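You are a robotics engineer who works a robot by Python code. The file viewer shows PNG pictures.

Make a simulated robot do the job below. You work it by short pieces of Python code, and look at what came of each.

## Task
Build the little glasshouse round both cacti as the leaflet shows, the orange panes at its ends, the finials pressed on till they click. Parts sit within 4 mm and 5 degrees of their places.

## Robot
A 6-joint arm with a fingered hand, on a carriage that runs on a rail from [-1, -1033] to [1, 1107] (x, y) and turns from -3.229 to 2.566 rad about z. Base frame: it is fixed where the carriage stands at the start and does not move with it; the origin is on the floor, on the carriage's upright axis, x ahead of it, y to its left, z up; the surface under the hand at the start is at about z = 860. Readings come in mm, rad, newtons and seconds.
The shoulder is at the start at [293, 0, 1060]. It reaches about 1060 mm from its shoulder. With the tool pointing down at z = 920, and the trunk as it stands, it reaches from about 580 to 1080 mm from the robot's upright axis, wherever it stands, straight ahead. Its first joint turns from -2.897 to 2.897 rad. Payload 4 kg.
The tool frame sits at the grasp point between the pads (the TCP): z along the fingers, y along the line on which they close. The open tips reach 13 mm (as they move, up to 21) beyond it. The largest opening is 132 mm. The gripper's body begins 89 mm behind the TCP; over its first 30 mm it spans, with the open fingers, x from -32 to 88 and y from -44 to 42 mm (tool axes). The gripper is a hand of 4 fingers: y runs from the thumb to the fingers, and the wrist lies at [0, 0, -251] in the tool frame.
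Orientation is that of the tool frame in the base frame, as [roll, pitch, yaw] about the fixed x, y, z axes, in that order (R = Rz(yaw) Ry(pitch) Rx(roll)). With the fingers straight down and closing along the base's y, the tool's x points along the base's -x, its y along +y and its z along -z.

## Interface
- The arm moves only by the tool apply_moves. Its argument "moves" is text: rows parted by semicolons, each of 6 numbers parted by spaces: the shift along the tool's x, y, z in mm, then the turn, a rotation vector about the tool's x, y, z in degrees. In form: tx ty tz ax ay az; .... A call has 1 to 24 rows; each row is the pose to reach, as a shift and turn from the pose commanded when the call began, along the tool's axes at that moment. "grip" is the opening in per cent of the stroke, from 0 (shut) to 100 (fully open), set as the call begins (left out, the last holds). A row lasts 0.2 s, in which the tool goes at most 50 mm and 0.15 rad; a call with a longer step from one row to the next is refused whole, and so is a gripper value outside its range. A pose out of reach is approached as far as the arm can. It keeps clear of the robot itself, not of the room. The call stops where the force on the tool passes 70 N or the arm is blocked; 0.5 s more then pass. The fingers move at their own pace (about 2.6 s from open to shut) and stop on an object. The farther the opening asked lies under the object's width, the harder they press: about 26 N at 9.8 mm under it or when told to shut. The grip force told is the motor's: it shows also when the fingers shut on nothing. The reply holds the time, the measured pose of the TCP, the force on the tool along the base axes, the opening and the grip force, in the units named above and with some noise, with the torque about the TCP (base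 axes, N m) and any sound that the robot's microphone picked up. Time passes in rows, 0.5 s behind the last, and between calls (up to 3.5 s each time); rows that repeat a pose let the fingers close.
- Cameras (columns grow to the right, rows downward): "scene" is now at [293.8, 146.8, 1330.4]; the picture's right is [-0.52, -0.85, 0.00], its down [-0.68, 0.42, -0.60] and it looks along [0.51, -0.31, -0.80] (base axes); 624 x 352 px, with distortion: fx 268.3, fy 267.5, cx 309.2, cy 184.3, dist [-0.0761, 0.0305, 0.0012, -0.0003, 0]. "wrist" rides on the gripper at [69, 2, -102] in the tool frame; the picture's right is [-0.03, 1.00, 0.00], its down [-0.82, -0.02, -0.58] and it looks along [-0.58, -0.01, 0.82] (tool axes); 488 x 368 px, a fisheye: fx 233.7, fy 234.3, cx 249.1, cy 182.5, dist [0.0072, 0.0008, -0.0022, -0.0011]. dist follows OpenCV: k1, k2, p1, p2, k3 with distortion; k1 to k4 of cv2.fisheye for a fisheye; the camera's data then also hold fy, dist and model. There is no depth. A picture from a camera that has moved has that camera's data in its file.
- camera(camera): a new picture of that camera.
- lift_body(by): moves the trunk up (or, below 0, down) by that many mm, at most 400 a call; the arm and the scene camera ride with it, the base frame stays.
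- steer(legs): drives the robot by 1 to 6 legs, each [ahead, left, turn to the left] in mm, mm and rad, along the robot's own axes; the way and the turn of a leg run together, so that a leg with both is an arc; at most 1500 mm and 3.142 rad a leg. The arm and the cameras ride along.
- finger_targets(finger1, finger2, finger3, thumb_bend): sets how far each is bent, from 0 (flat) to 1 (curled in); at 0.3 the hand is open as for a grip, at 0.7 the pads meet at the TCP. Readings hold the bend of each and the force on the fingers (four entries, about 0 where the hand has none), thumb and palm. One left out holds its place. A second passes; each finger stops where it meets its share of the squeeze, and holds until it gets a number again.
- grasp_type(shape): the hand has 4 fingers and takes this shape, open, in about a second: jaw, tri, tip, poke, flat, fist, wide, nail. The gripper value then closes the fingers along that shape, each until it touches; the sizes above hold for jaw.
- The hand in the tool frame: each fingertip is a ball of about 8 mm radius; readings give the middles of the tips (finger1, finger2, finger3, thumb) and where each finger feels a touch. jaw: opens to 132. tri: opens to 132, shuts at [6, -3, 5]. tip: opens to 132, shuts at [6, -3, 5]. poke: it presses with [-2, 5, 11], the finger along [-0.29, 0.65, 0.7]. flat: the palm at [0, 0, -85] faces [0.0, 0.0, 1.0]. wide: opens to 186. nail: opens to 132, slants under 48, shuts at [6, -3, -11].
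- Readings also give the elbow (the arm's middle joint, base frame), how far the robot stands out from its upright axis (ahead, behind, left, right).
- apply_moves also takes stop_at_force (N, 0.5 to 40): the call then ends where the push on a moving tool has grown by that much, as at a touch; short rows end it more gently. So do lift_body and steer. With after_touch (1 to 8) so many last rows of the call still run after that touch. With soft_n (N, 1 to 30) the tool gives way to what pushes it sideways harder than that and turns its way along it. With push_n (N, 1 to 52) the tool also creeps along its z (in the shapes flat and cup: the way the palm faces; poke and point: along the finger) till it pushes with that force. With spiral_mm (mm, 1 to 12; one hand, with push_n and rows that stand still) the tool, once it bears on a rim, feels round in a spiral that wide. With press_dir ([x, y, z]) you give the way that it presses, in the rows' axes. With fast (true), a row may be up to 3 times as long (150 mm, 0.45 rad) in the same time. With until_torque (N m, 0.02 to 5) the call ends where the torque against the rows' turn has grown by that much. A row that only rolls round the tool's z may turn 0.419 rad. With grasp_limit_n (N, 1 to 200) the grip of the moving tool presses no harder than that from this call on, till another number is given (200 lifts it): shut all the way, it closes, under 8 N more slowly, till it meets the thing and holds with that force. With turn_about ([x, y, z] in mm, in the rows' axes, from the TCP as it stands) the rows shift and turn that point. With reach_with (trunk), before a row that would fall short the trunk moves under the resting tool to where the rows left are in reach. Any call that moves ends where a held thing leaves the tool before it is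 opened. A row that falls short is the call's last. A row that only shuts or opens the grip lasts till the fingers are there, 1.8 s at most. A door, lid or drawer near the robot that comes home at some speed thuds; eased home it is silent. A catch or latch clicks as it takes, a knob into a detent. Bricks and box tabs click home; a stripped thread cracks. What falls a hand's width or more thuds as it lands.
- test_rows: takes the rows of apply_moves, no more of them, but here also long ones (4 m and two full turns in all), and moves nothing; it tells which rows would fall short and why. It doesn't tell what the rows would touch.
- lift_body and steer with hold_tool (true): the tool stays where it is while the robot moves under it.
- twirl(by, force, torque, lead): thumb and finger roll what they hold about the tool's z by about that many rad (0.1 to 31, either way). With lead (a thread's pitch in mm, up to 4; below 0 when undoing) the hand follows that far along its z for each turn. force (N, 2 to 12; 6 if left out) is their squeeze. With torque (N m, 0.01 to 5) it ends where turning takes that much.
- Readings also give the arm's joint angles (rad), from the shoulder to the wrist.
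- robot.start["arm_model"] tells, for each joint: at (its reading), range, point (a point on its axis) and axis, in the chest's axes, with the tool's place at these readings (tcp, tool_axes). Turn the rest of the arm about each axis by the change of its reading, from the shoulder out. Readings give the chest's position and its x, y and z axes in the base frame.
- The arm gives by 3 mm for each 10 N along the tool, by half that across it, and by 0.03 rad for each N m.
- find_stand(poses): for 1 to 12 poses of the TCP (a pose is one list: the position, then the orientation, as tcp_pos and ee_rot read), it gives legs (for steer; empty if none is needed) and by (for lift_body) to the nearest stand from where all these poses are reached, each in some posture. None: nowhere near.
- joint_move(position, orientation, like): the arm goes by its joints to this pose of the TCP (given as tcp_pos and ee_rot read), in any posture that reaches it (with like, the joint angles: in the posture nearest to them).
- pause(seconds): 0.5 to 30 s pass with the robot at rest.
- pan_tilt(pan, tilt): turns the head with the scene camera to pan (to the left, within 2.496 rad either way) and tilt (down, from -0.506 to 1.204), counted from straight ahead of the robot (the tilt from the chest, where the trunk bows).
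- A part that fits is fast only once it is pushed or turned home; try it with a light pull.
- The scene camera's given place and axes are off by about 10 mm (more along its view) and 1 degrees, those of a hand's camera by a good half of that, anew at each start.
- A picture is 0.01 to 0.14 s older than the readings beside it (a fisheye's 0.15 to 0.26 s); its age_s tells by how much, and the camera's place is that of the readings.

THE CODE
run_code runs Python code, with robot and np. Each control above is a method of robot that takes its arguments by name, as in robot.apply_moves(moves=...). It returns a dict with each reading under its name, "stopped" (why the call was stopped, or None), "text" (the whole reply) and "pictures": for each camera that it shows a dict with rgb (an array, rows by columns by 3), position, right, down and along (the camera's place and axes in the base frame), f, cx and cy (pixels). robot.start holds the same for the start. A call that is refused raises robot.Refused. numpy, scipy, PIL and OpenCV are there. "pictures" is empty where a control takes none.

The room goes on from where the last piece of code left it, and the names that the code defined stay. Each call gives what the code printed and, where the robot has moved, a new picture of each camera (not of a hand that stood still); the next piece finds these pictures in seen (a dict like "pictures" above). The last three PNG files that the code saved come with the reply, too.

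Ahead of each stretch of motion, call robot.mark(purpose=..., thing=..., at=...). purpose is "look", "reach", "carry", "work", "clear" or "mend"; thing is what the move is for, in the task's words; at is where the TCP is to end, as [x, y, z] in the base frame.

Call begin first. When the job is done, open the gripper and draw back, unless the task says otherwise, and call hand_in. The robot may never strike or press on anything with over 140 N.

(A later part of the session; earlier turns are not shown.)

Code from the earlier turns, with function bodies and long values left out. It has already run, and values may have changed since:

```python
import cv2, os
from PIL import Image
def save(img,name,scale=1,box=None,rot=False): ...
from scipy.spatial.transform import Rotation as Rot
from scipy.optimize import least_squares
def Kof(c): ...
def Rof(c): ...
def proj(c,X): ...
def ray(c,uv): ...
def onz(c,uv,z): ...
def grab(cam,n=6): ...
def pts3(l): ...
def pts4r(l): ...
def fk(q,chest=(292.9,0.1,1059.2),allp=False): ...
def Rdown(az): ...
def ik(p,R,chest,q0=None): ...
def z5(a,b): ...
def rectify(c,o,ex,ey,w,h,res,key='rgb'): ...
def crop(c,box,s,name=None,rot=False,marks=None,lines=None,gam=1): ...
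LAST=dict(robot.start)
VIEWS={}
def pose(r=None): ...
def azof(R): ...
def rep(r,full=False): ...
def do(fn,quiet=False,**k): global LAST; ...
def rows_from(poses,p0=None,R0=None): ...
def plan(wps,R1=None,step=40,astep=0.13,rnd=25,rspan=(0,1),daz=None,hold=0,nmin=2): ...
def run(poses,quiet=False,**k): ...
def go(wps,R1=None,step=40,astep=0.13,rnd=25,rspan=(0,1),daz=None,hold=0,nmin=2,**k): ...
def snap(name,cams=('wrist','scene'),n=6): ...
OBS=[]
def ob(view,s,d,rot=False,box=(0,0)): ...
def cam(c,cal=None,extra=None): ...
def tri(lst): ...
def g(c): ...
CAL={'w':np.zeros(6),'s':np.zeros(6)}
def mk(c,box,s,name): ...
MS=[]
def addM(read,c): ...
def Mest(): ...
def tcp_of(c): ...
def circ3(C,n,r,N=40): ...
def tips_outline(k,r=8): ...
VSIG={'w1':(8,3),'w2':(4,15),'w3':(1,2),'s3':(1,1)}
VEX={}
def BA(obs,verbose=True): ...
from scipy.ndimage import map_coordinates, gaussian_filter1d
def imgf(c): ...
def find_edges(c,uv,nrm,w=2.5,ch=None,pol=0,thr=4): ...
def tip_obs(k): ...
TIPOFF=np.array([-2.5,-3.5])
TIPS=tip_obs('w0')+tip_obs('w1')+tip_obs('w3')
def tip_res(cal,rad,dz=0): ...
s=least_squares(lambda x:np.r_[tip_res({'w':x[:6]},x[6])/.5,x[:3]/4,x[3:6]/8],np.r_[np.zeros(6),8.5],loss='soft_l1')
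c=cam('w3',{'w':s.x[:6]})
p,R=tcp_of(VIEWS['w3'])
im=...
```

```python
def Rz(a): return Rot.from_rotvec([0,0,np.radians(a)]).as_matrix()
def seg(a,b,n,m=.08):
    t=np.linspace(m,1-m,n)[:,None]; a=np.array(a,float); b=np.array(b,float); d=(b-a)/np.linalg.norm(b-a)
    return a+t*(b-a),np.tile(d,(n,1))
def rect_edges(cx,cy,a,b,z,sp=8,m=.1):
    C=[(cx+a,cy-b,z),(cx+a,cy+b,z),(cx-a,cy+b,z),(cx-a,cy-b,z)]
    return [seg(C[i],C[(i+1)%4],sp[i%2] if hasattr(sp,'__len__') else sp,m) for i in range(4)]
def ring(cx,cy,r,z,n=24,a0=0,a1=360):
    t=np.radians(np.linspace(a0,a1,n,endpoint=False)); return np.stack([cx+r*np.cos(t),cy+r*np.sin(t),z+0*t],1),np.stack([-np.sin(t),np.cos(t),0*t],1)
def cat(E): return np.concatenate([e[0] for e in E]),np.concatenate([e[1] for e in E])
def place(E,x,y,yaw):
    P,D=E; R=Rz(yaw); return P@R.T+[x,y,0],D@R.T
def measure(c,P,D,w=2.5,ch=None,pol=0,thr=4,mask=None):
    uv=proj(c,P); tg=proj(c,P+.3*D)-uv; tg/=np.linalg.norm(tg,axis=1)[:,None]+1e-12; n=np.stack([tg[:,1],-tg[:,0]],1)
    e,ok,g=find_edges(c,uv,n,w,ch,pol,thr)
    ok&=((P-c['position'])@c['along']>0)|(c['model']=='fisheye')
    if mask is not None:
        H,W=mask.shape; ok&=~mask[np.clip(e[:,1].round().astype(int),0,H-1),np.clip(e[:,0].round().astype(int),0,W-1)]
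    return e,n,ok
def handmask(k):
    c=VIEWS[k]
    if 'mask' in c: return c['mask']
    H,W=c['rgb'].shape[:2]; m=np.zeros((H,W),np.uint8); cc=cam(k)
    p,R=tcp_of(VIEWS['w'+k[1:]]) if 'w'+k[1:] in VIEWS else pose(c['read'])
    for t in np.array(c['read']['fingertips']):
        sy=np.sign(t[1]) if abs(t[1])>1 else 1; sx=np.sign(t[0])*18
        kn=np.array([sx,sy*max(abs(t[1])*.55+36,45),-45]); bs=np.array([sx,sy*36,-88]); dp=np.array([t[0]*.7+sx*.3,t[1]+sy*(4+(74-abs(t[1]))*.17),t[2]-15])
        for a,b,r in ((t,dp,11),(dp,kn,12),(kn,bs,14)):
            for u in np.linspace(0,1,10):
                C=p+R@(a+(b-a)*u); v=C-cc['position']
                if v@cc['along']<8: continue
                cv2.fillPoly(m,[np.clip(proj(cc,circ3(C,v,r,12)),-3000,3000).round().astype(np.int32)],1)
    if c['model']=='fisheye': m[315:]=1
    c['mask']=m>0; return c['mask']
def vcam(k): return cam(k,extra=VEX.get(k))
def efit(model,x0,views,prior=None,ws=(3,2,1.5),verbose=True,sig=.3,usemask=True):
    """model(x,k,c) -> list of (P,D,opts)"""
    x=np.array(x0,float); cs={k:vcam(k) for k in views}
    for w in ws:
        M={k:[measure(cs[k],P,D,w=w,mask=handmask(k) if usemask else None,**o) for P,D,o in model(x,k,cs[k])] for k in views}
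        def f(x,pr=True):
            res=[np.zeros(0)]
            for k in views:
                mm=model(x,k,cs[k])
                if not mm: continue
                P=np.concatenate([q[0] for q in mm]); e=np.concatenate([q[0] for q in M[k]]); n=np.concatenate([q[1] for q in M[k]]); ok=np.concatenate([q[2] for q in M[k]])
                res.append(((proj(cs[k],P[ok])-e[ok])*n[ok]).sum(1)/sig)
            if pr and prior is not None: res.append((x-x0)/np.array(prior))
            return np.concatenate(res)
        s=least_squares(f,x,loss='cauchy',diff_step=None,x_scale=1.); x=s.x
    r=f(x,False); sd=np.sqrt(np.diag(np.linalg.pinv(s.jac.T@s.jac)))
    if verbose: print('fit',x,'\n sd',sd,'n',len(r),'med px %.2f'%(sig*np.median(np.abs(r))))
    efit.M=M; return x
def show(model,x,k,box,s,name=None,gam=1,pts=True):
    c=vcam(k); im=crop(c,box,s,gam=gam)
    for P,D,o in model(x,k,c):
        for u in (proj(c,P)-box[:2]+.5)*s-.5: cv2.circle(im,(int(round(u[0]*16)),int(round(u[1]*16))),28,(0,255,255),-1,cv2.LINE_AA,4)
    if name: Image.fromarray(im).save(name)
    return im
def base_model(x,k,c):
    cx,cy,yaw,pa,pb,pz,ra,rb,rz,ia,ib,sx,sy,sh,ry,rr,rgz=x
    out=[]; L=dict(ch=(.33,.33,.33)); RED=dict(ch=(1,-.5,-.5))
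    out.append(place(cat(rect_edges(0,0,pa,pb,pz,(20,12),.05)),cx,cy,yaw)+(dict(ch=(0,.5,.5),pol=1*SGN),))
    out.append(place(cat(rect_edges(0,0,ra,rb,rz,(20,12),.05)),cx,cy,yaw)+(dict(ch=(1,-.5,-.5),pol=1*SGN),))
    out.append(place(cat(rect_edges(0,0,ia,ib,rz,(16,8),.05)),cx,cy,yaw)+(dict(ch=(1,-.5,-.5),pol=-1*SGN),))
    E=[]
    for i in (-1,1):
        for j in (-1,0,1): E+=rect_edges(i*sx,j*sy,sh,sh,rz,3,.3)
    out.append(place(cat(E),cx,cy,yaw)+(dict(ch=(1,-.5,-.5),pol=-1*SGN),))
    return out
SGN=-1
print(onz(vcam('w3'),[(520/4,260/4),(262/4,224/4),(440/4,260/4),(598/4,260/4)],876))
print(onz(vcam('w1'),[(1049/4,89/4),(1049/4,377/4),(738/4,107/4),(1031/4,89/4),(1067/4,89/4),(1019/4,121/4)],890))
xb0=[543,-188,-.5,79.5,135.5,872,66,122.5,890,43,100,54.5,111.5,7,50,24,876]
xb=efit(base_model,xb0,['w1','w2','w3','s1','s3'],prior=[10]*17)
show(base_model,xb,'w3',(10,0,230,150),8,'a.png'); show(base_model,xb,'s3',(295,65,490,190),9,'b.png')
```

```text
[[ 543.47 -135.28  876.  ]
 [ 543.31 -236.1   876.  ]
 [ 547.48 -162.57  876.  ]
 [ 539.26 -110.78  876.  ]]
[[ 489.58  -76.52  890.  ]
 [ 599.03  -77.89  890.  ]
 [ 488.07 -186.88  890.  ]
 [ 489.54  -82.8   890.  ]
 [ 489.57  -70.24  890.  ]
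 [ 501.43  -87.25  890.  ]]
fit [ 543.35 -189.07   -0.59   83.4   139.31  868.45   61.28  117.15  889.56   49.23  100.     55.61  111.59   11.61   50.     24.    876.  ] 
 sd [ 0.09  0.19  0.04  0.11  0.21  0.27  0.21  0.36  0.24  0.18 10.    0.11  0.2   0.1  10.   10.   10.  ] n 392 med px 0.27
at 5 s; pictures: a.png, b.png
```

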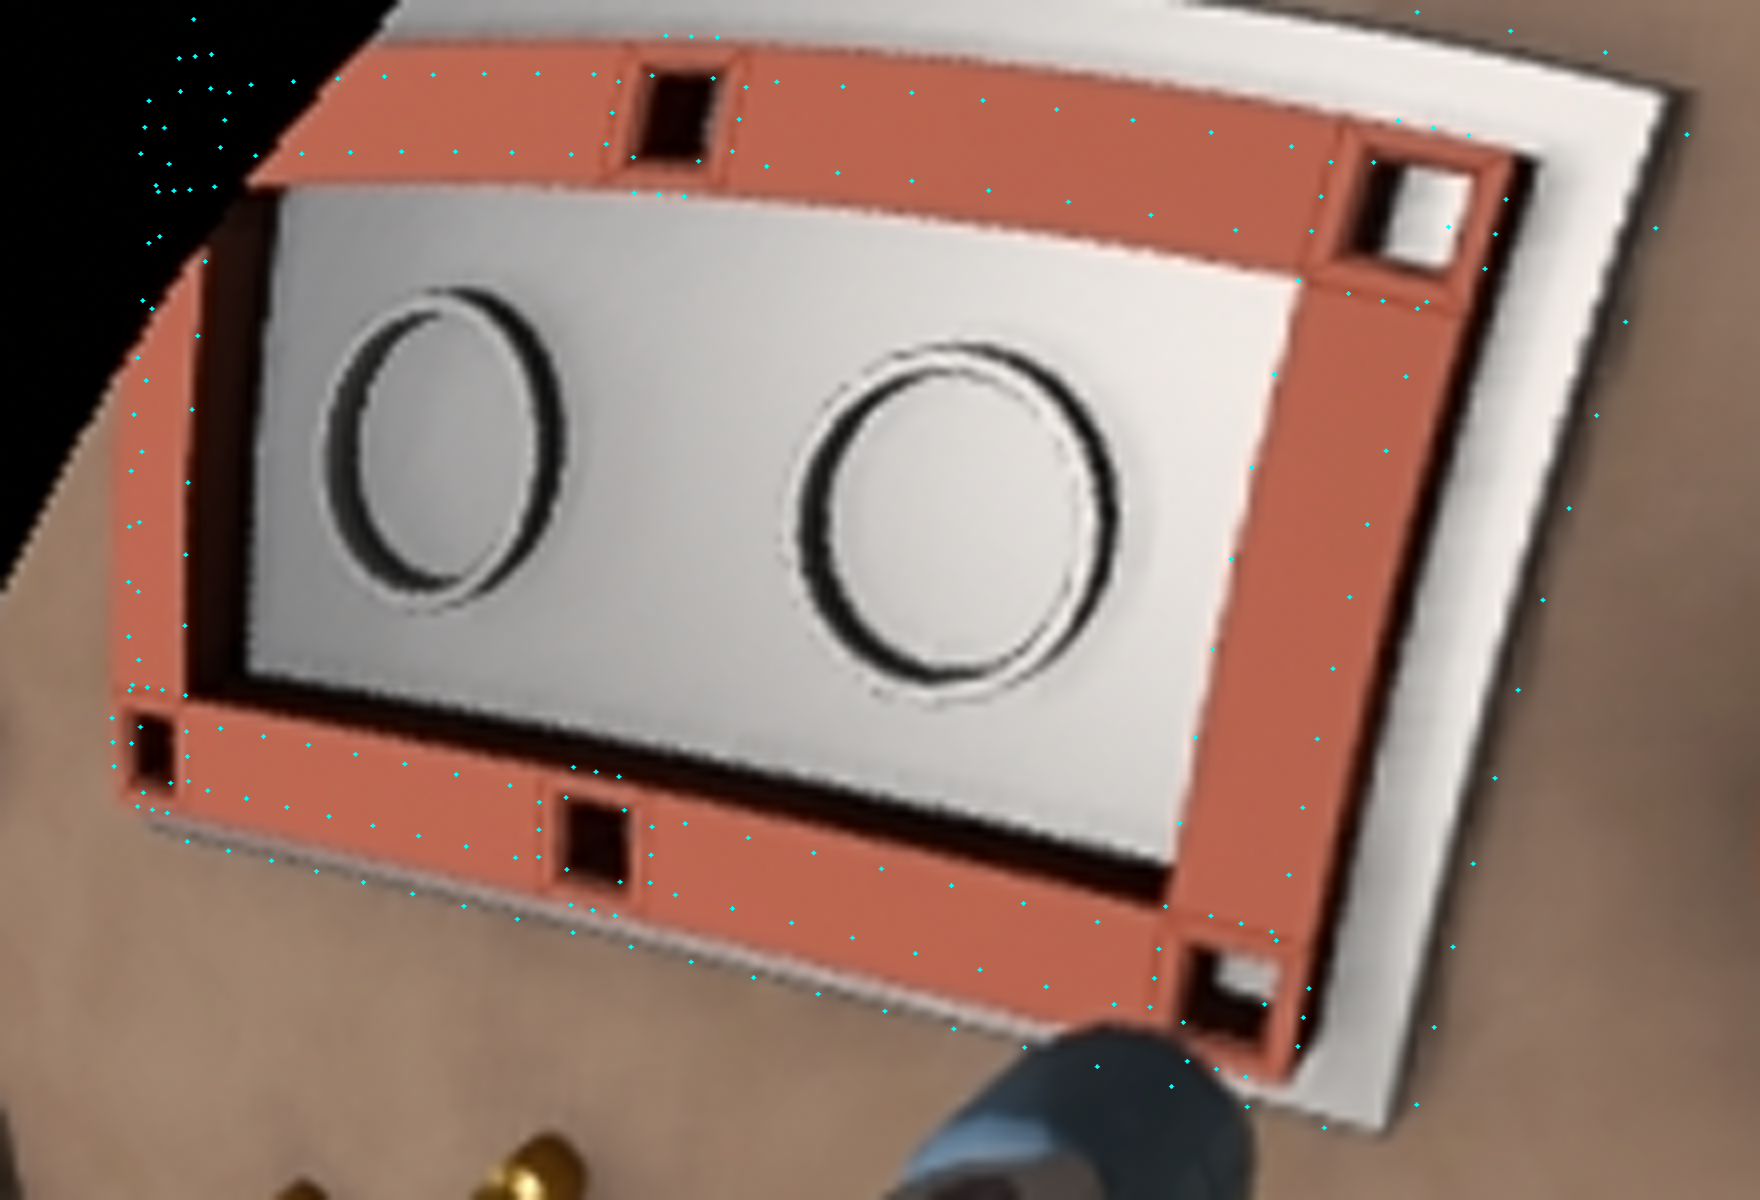

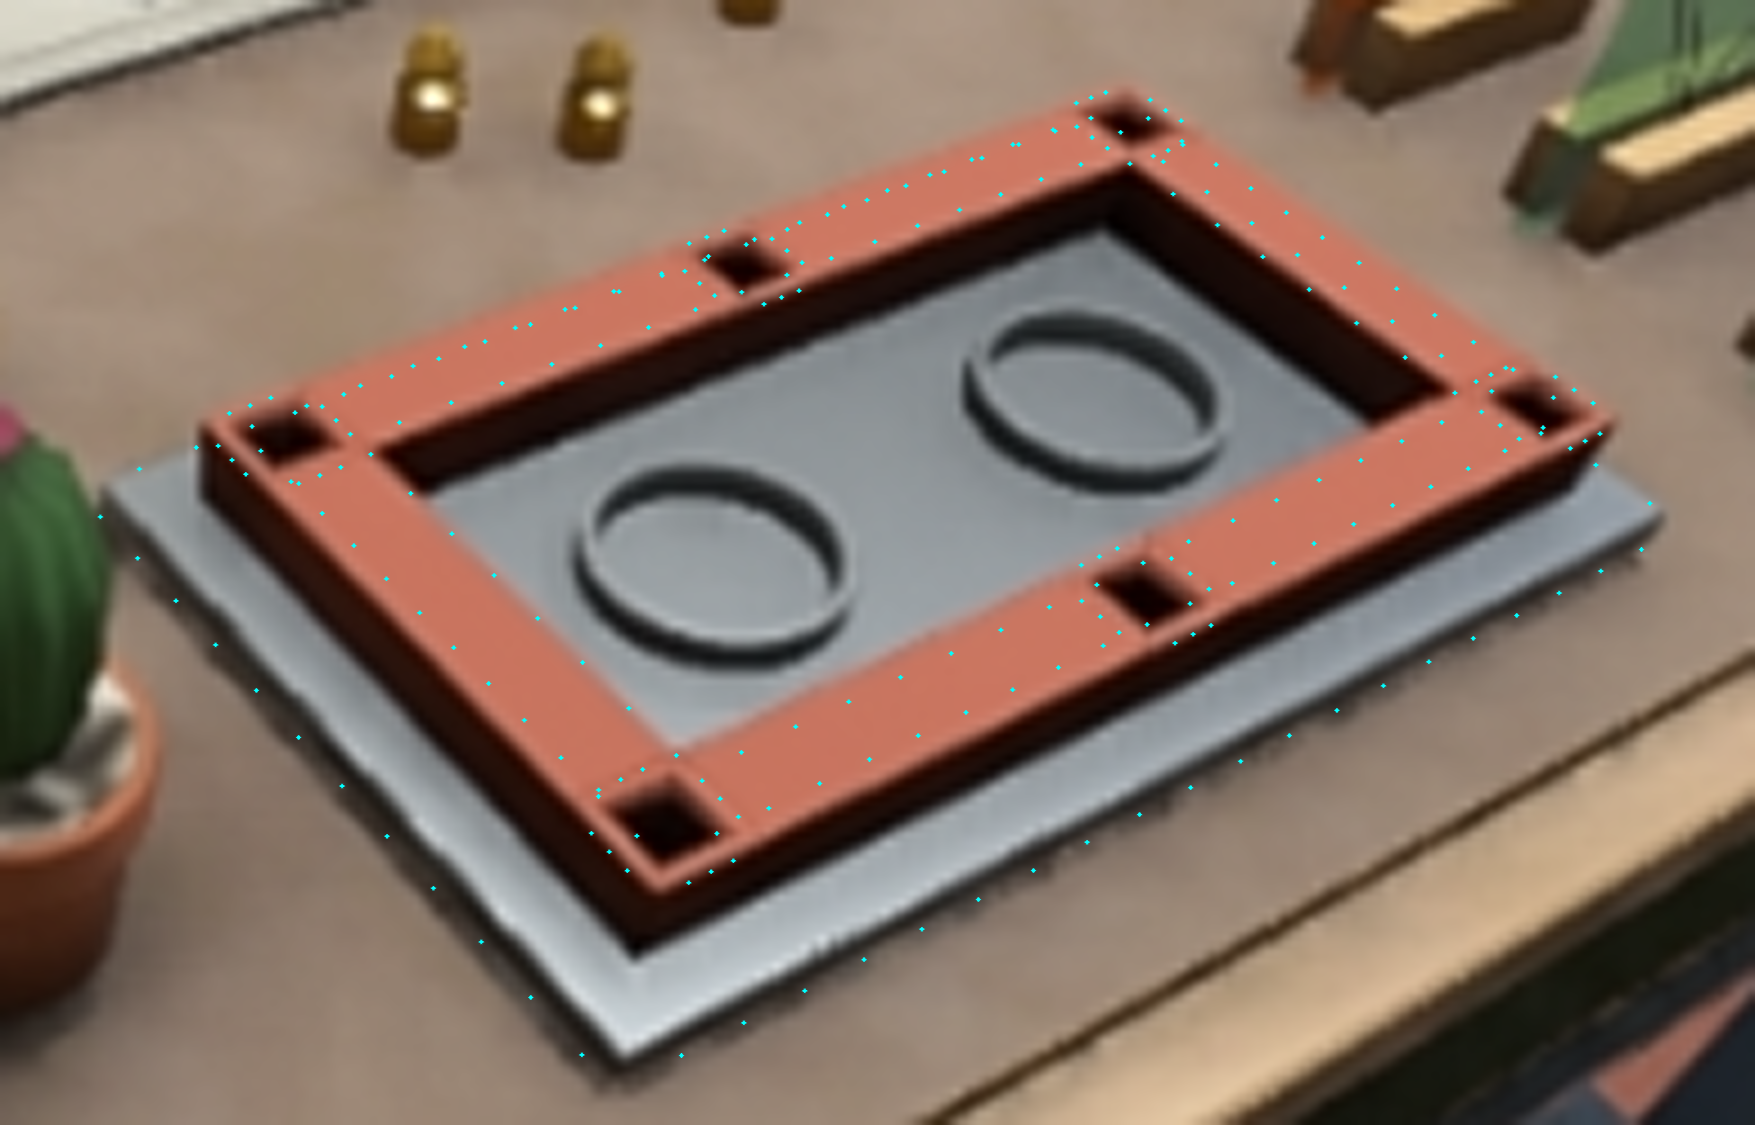

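```python
SGN=1
xb=efit(base_model,xb0,['w1','w2','w3','s1','s3'],prior=[10]*17)
def facing(E,c,sign):
    P,D=E; nrm=np.stack([D[:,1],-D[:,0],0*D[:,0]],1)*sign   # outward for sign +1
    v=c['position']-P; v/=np.linalg.norm(v,axis=1)[:,None]; return (nrm*v).sum(1)
def ring_model(x,k,c):
    out=[]
    for cx,cy in ((x[0],x[1]),(x[2],x[3])):
        ri,ro,zt,zb=x[4:8]; ref=ring(round(cx,-1),round(cy,-1),24,875,36)
        for r,sg in ((ri,-1),(ro,1)):
            m=facing(ring(543,-137 if cy>-188 else -238,24,875,36),c,sg)>.25
            P,D=ring(cx,cy,r,zt,36); out.append((P[m],D[m],dict(ch=(.33,.33,.33),pol=sg)))
            P,D=ring(cx,cy,r,zb,36); out.append((P[m],D[m],dict(ch=(.33,.33,.33),pol=-sg)))
    return out
xr=efit(ring_model,[543.8,-137,542.8,-239,23,25,877,871],['w3','s3','w2'],prior=[5]*8,ws=(2,1.5,1.2))
a=show(ring_model,xr,'w3',(30,20,170,100),8); b=show(base_model,xb,'w3',(90,0,230,150),8); Image.fromarray(np.vstack([a,b])).save('a.png')
def pot_lines(x,y,prof): return [circ3((x,y,z),(0,0,1),r) for z,r in prof]
prof=[(863,20),(897,27),(905,27)]
a=crop(vcam('s3'),(260,95,330,185),10,lines=pot_lines(545.8,15.7,prof)); b=crop(vcam('w3'),(220,65,295,155),10,lines=pot_lines(545.8,15.7,prof))
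Image.fromarray(np.hstack([a,b])).save('b.png')
```

```text
fit [ 543.09 -188.2    -0.6    79.42  134.58  870.8    66.69  122.25  890.2    44.2    99.65   55.12  110.4     6.53   50.     24.    876.  ] 
 sd [ 0.05  0.08  0.02  0.07  0.11  0.17  0.07  0.09  0.11  0.07  0.09  0.07  0.09  0.05 10.   10.   10.  ] n 1093 med px 0.19
fit [ 543.98 -138.17  542.81 -238.94   22.66   26.06  880.34  872.39] 
 sd [0.16 0.2  0.15 0.23 0.21 0.2  0.21 0.21] n 290 med px 0.13
at 5 s; pictures: a.png, b.png
```

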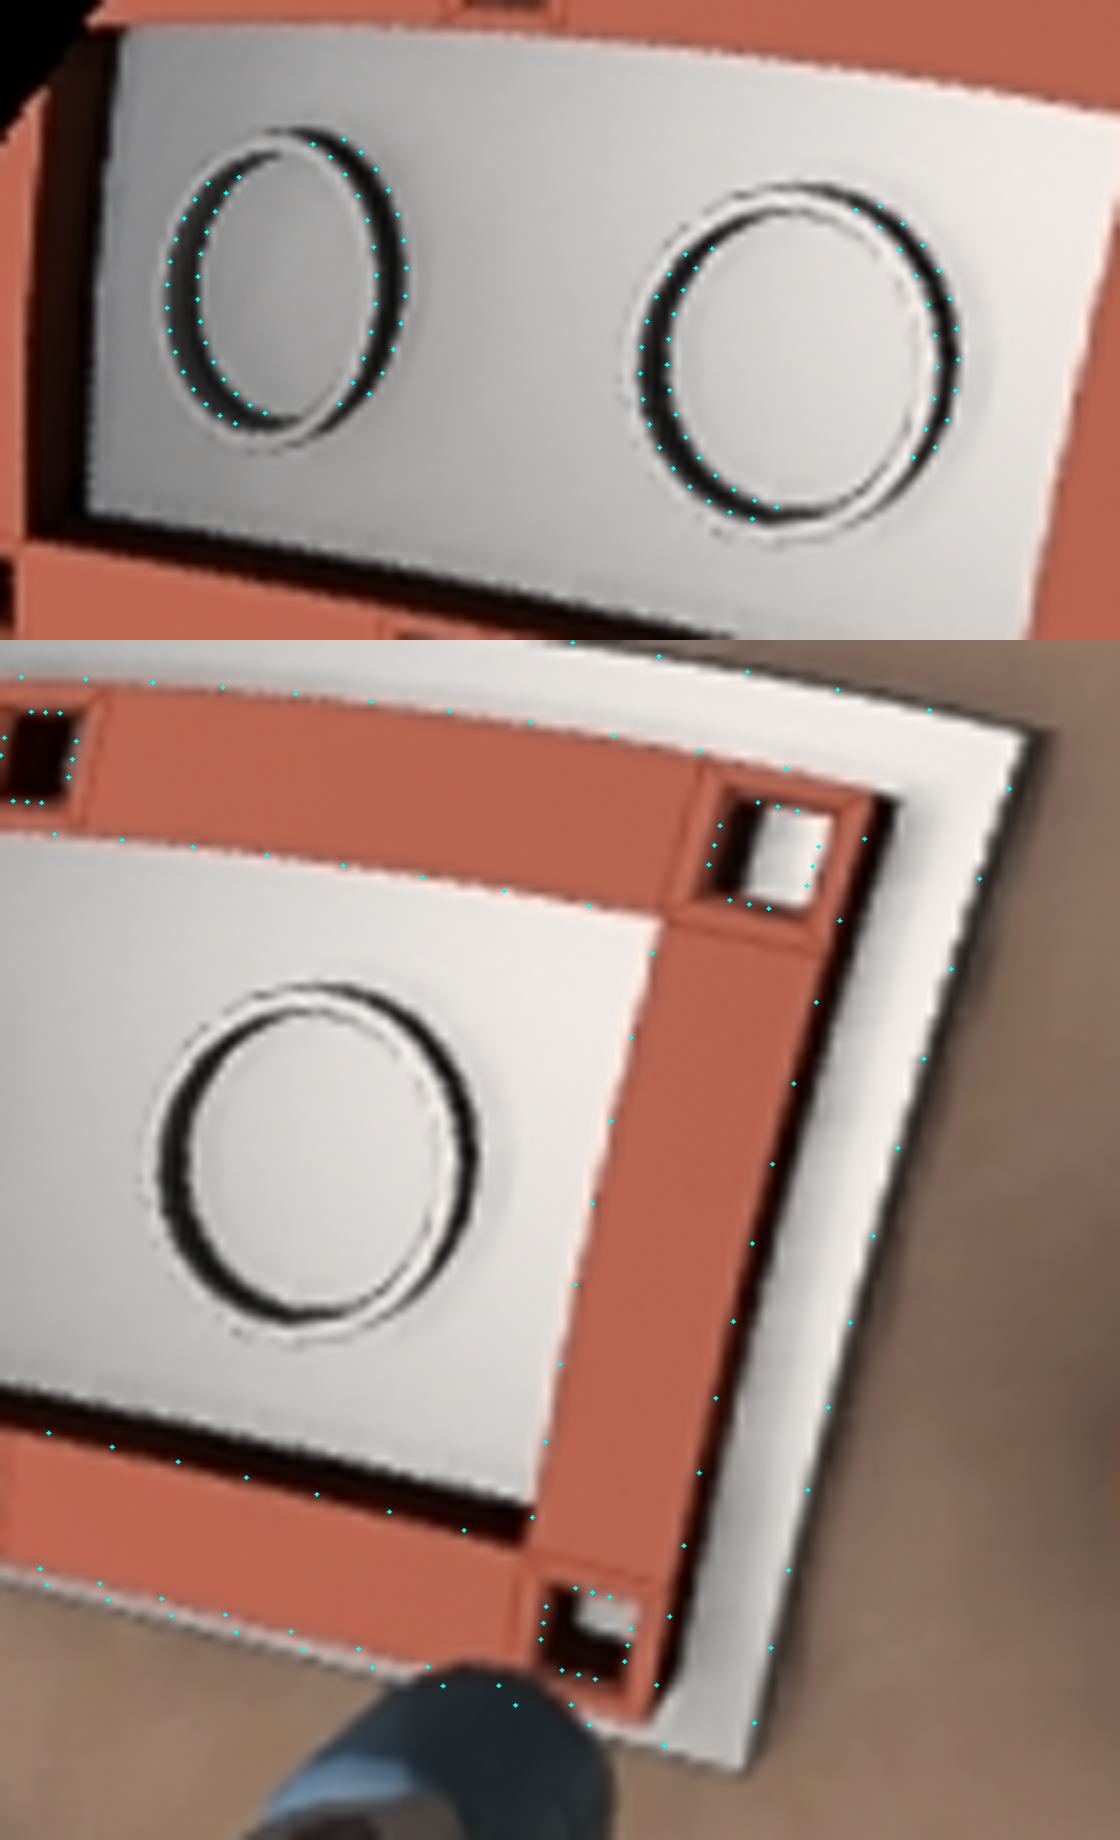

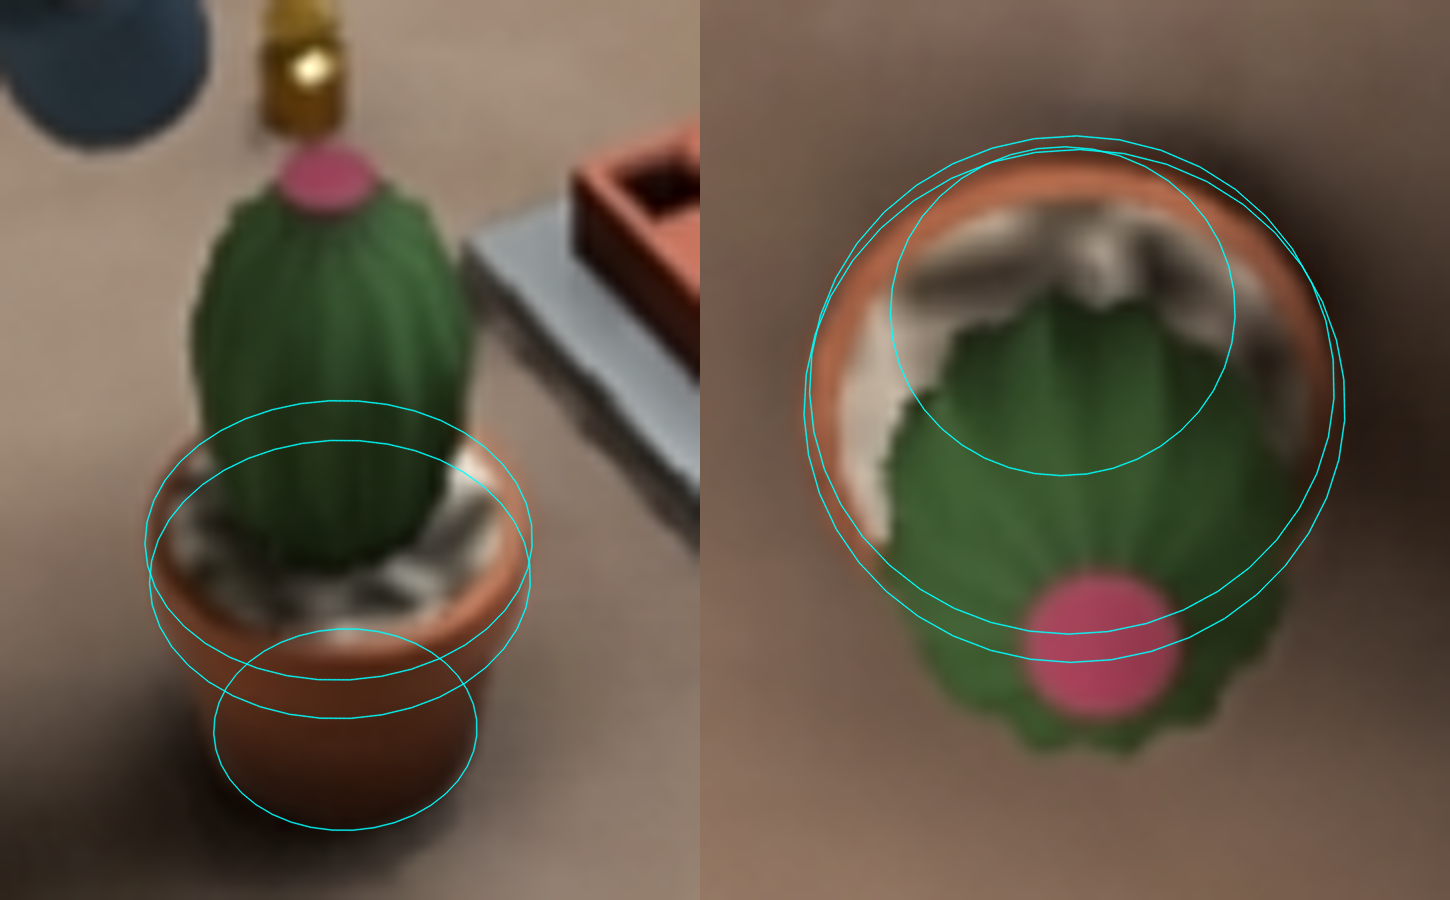

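```python
def z(s,a,b,box=(0,0)): return ((a+.5)/s-.5+box[0],(b+.5)/s-.5+box[1])
PG={'N1':[('s3',z(3,681,360)),('s1',z(8,1075,462,(110,140))),('w1',z(4,1755,198)),('w3',z(4,1712,590))],
 'N2':[('s3',z(3,436,446)),('s1',z(8,692,635,(110,140))),('w1',z(4,1893,258)),('w3',z(4,1888,718))],
 'N3':[('s3',z(3,138,553)),('s1',z(8,265,825,(110,140))),('w2',z(3,1252,392))],
 'F1':[('s3',z(3,600,228)),('s1',z(8,915,165,(110,140))),('w1',z(4,1705,450))],
 'F2':[('s3',z(3,389,293)),('s1',z(8,560,305,(110,140))),('w1',z(4,1840,477)),('w3',z(4,1795,1012))],
 'F3':[('s3',z(3,138,367)),('s1',z(8,175,465,(110,140))),('w1',z(4,1942,505))]}
PEG={}
for n,l in PG.items():
    PEG[n]=tri([(vcam(k),u) for k,u in l]); print(n,PEG[n],[round(float(np.linalg.norm(proj(vcam(k),PEG[n])[0]-u)),1) for k,u in l])
R=Rdown(200)
for n in PEG: print(n,R.T@(PEG[n]-[546.3,17,898]))
print(robot.test_rows(moves=rows_from([((546.3,17,898),R),((546.3,17,960),R),((543,-238,960),R),((543,-238,905),R)]))['text'])
crop(vcam('s3'),(30,60,290,300),6,'a.png',gam=.7)
```

```text
N1 [ 496.46  104.65 1028.88] [1.2, 0.5, 0.1, 1.4]
N2 [ 497.24  170.3  1030.29] [0.6, 0.7, 0.6, 0.6]
N3 [ 498.86  236.14 1029.09] [3.1, 0.2, 1.3]
F1 [ 571.14  103.35 1030.11] [1.0, 0.4, 0.6]
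F2 [ 559.35  167.55 1043.85] [6.9, 0.5, 10.6, 17.4]
F3 [ 573.49  235.45 1030.18] [0.5, 0.5, 0.3]
N1 [  16.86   99.41 -130.88]
N2 [  -6.33  160.83 -132.29]
N3 [ -30.37  222.15 -131.09]
F1 [ -52.88   72.65 -132.11]
F2 [ -63.75  137.01 -145.85]
F3 [-100.27  195.97 -132.18]
every row is in reach
fingertips at the last pose, as now bent (base frame): [[509.0, -195.0, 900.0], [542.0, -182.0, 900.0], [579.0, -282.0, 900.0], [545.0, -294.0, 900.0]]
at 5 s; pictures: scene, wrist, a.png
```

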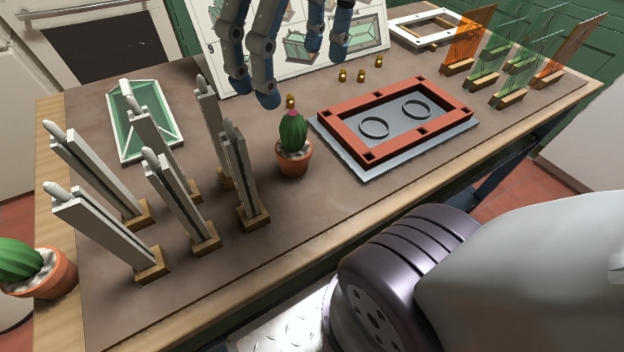

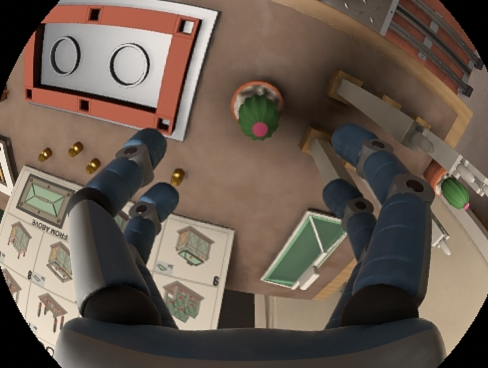

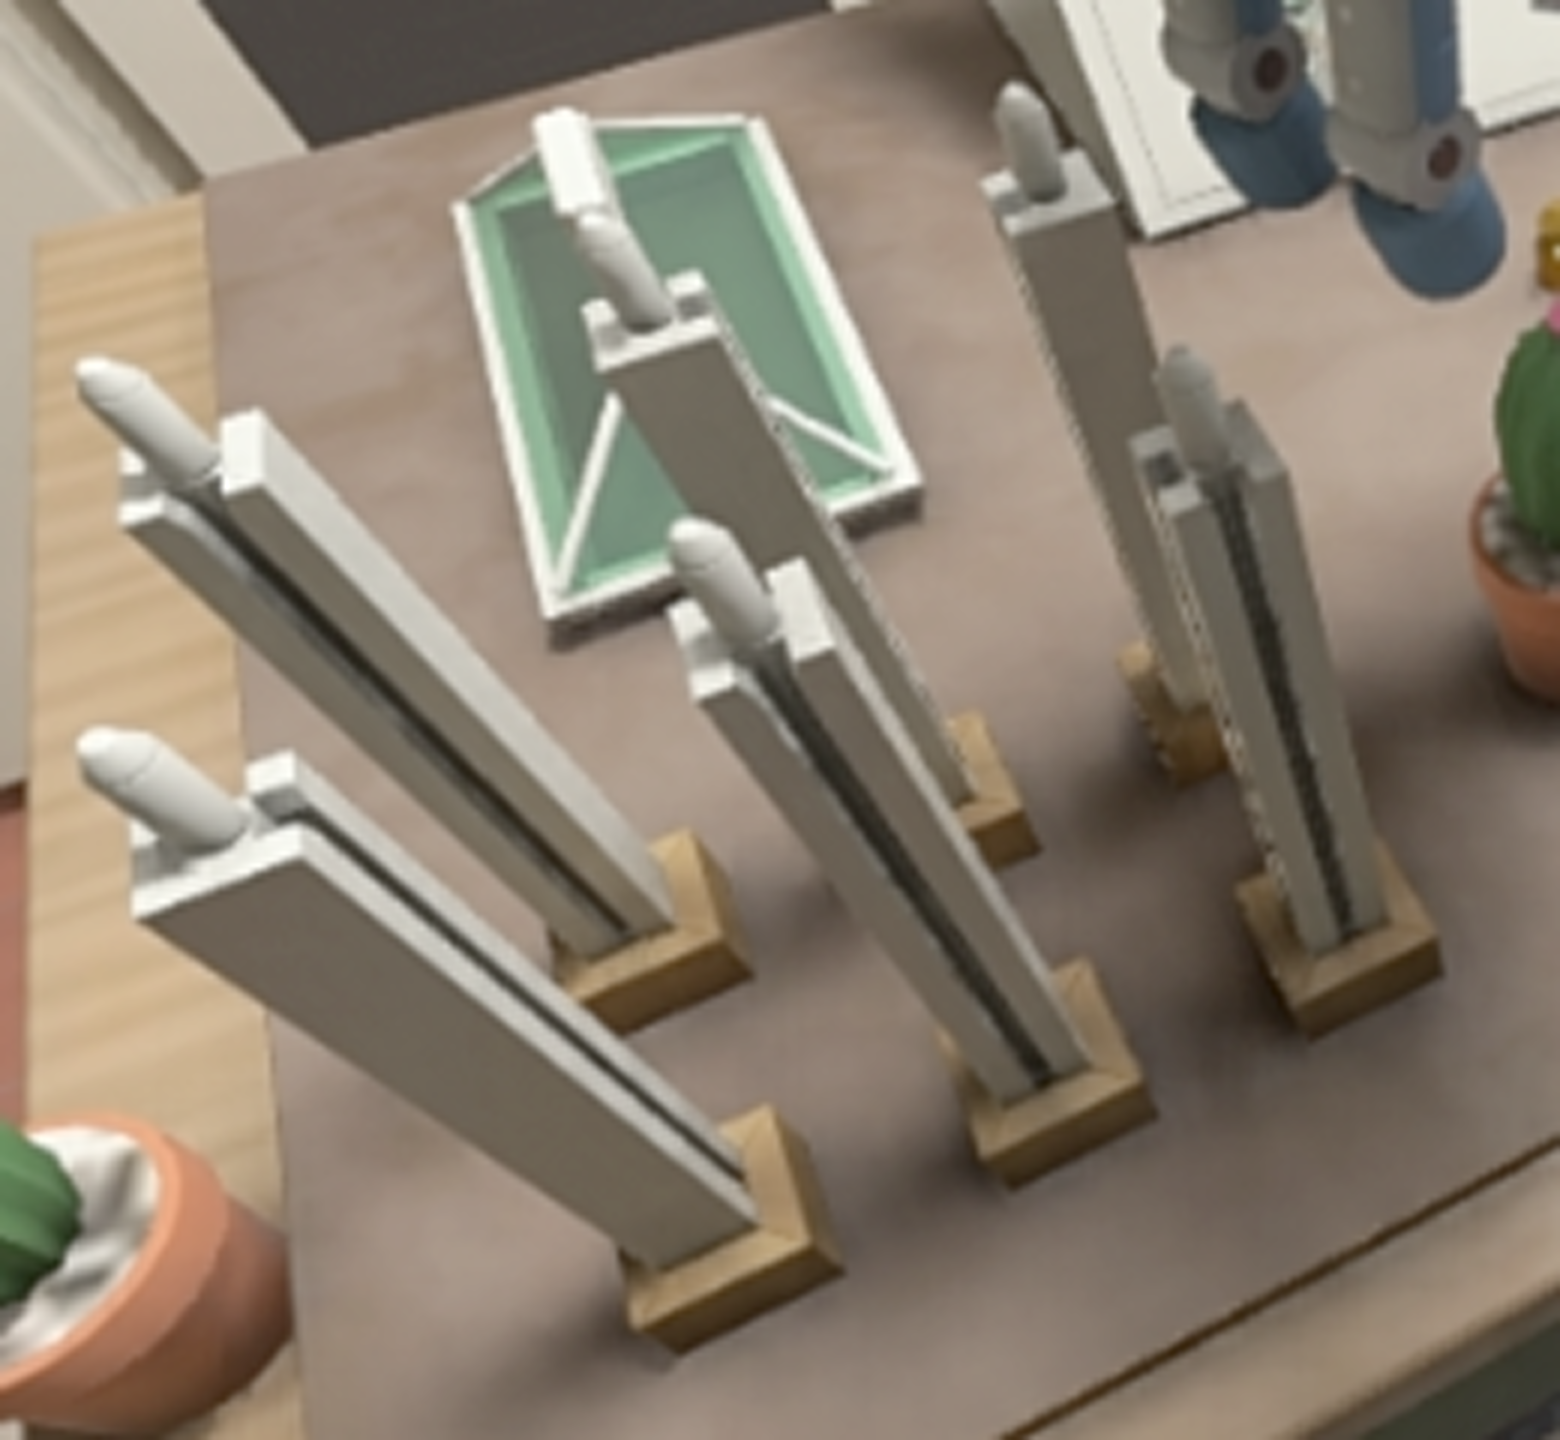

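```python
CUR={}; LOG=[]
def refresh():
    c=robot.camera(camera='wrist')['pictures']['wrist']; addM(LAST,c); CUR['c']=c
_pose_r=pose
def pose(r=None):
    if r is not None: return _pose_r(r)
    return tcp_of(CUR['c'])
def rep(r,full=False):
    p,R=pose()
    print('t',r['time_s'],'tcp',p,'az %.2f'%azof(R),'tilt',np.round(R[:2,2]*1000,1).tolist(),'F',r['ft_force'],'T',r['wrist_torque'],'gap',r['finger_gap'],'gf',r['finger_force'],'stop',r['stopped'])
    known=('time_s','tcp_pos','ee_rot','ft_force','wrist_torque','finger_gap','finger_force','shape','bend','finger forces','fingertips','joint angles','elbow','trunk travel','robot x','stands out','chest','head pan','joints allow')
    for l in r['text'].split('\n'):
        if full or not l.startswith(known): print('   ',l)
def do(fn,quiet=False,**k):
    global LAST
    r=fn(**k)
    if 'tcp_pos' in r: LAST=r; refresh(); LOG.append(({a:b for a,b in k.items()},{a:b for a,b in r.items() if a!='pictures'},pose()))
    if not quiet: rep(r)
    return r
CUR['c']=VIEWS['w3']
def still(n=1,**k): return do(robot.apply_moves,moves='; '.join(['0 0 0 0 0 0']*n),**k)
def fing(): print('   tips',LAST['fingertips'],'ff',LAST['finger forces'],'bend',LAST['bend'])
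robot.mark(purpose='reach',thing='near cactus',at=[546.3,17,898])
r=go([(546.3,17,985),(546.3,17,898)],Rdown(200),step=30,grip=56,hold=1)
snap('4')
Image.fromarray(np.hstack([crop(VIEWS['w4'],(120,60,380,330),4),crop(VIEWS['s4'],(220,20,400,200),6)])).save('a.png')
```

```text
t 7.1 tcp [546.39  18.92 898.49] az 200.22 tilt [-5.5, -1.6] F [-0.3, 0.7, 0.0] T [0.02, 0.0, 0.01] gap 73.8 gf 0.1 stop None
at 7 s; pictures: scene, wrist
```

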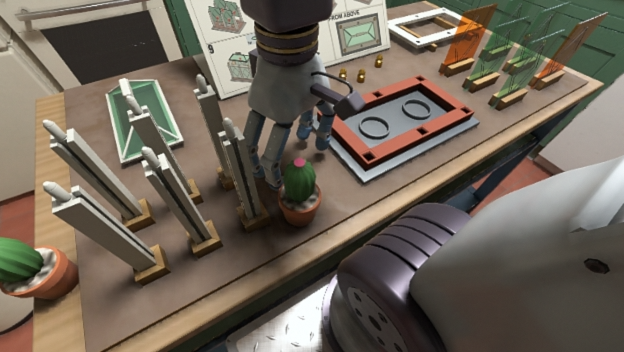

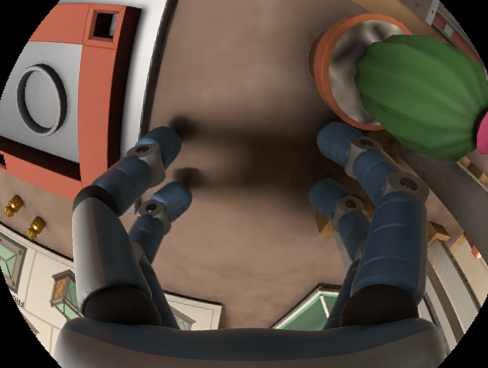

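```python
print(LAST['text']); print(LOG[-1][0])
crop(VIEWS['w4'],(0,0,488,368),4,'w4.png'); crop(VIEWS['s4'],(180,0,420,260),6,'s4.png')
```

```text
time_s: 7.1
tcp_pos: [546.5, 19.6, 897.5]
ee_rot: [-3.141, -0.006, -2.789]
ft_force: [-0.3, 0.7, 0.0]
wrist_torque: [0.02, 0.0, 0.01]
finger_gap: 73.8
finger_force: 0.1
shape: jaw
bend: [0.48, 0.48, 0.48, 0.48]
finger forces: [0.0, 0.0, 0.0, 0.0, 0.1, 0.0]
fingertips: [[17.6, 45.3, 5.5], [-18.1, 44.3, 5.1], [-17.9, -44.9, 5.0], [17.5, -45.1, 4.9]]
joint angles: [-0.082, -0.351, 0.0, 2.501, 0.0, 0.997, -1.841]
elbow: [213.0, -10.8, 1322.6]
joints allow a turn about the tool's z of: [4.712, -1.047]
trunk travel left (down, up): [-225.0, 403.0]
robot x, y, heading: [-4.6, -0.2, 0.004]
stands out: [598.0, 300.0, 1337.0, 1263.0]
chest position: [320.1, 0.1, 909.9]
chest axes: [[1.0, 0.0, 0.0], [0.0, 1.0, 0.0], [0.0, 0.0, 1.0]]
head pan, tilt: [-0.548, 0.929]
{'moves': '0.40 2.80 15.65 0.01 -0.02 -0.02; 0.95 6.67 41.86 0.02 -0.06 -0.06; 1.08 7.99 68.32 0.04 -0.09 -0.11; 1.00 7.97 94.82 0.05 -0.12 -0.15; 0.92 7.93 121.33 0.07 -0.16 -0.19; 0.89 7.92 131.93 0.07 -0.17 -0.20; 0.89 7.92 131.93 0.07 -0.17 -0.20', 'grip': 56}
at 7 s; pictures: w4.png, s4.png
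```

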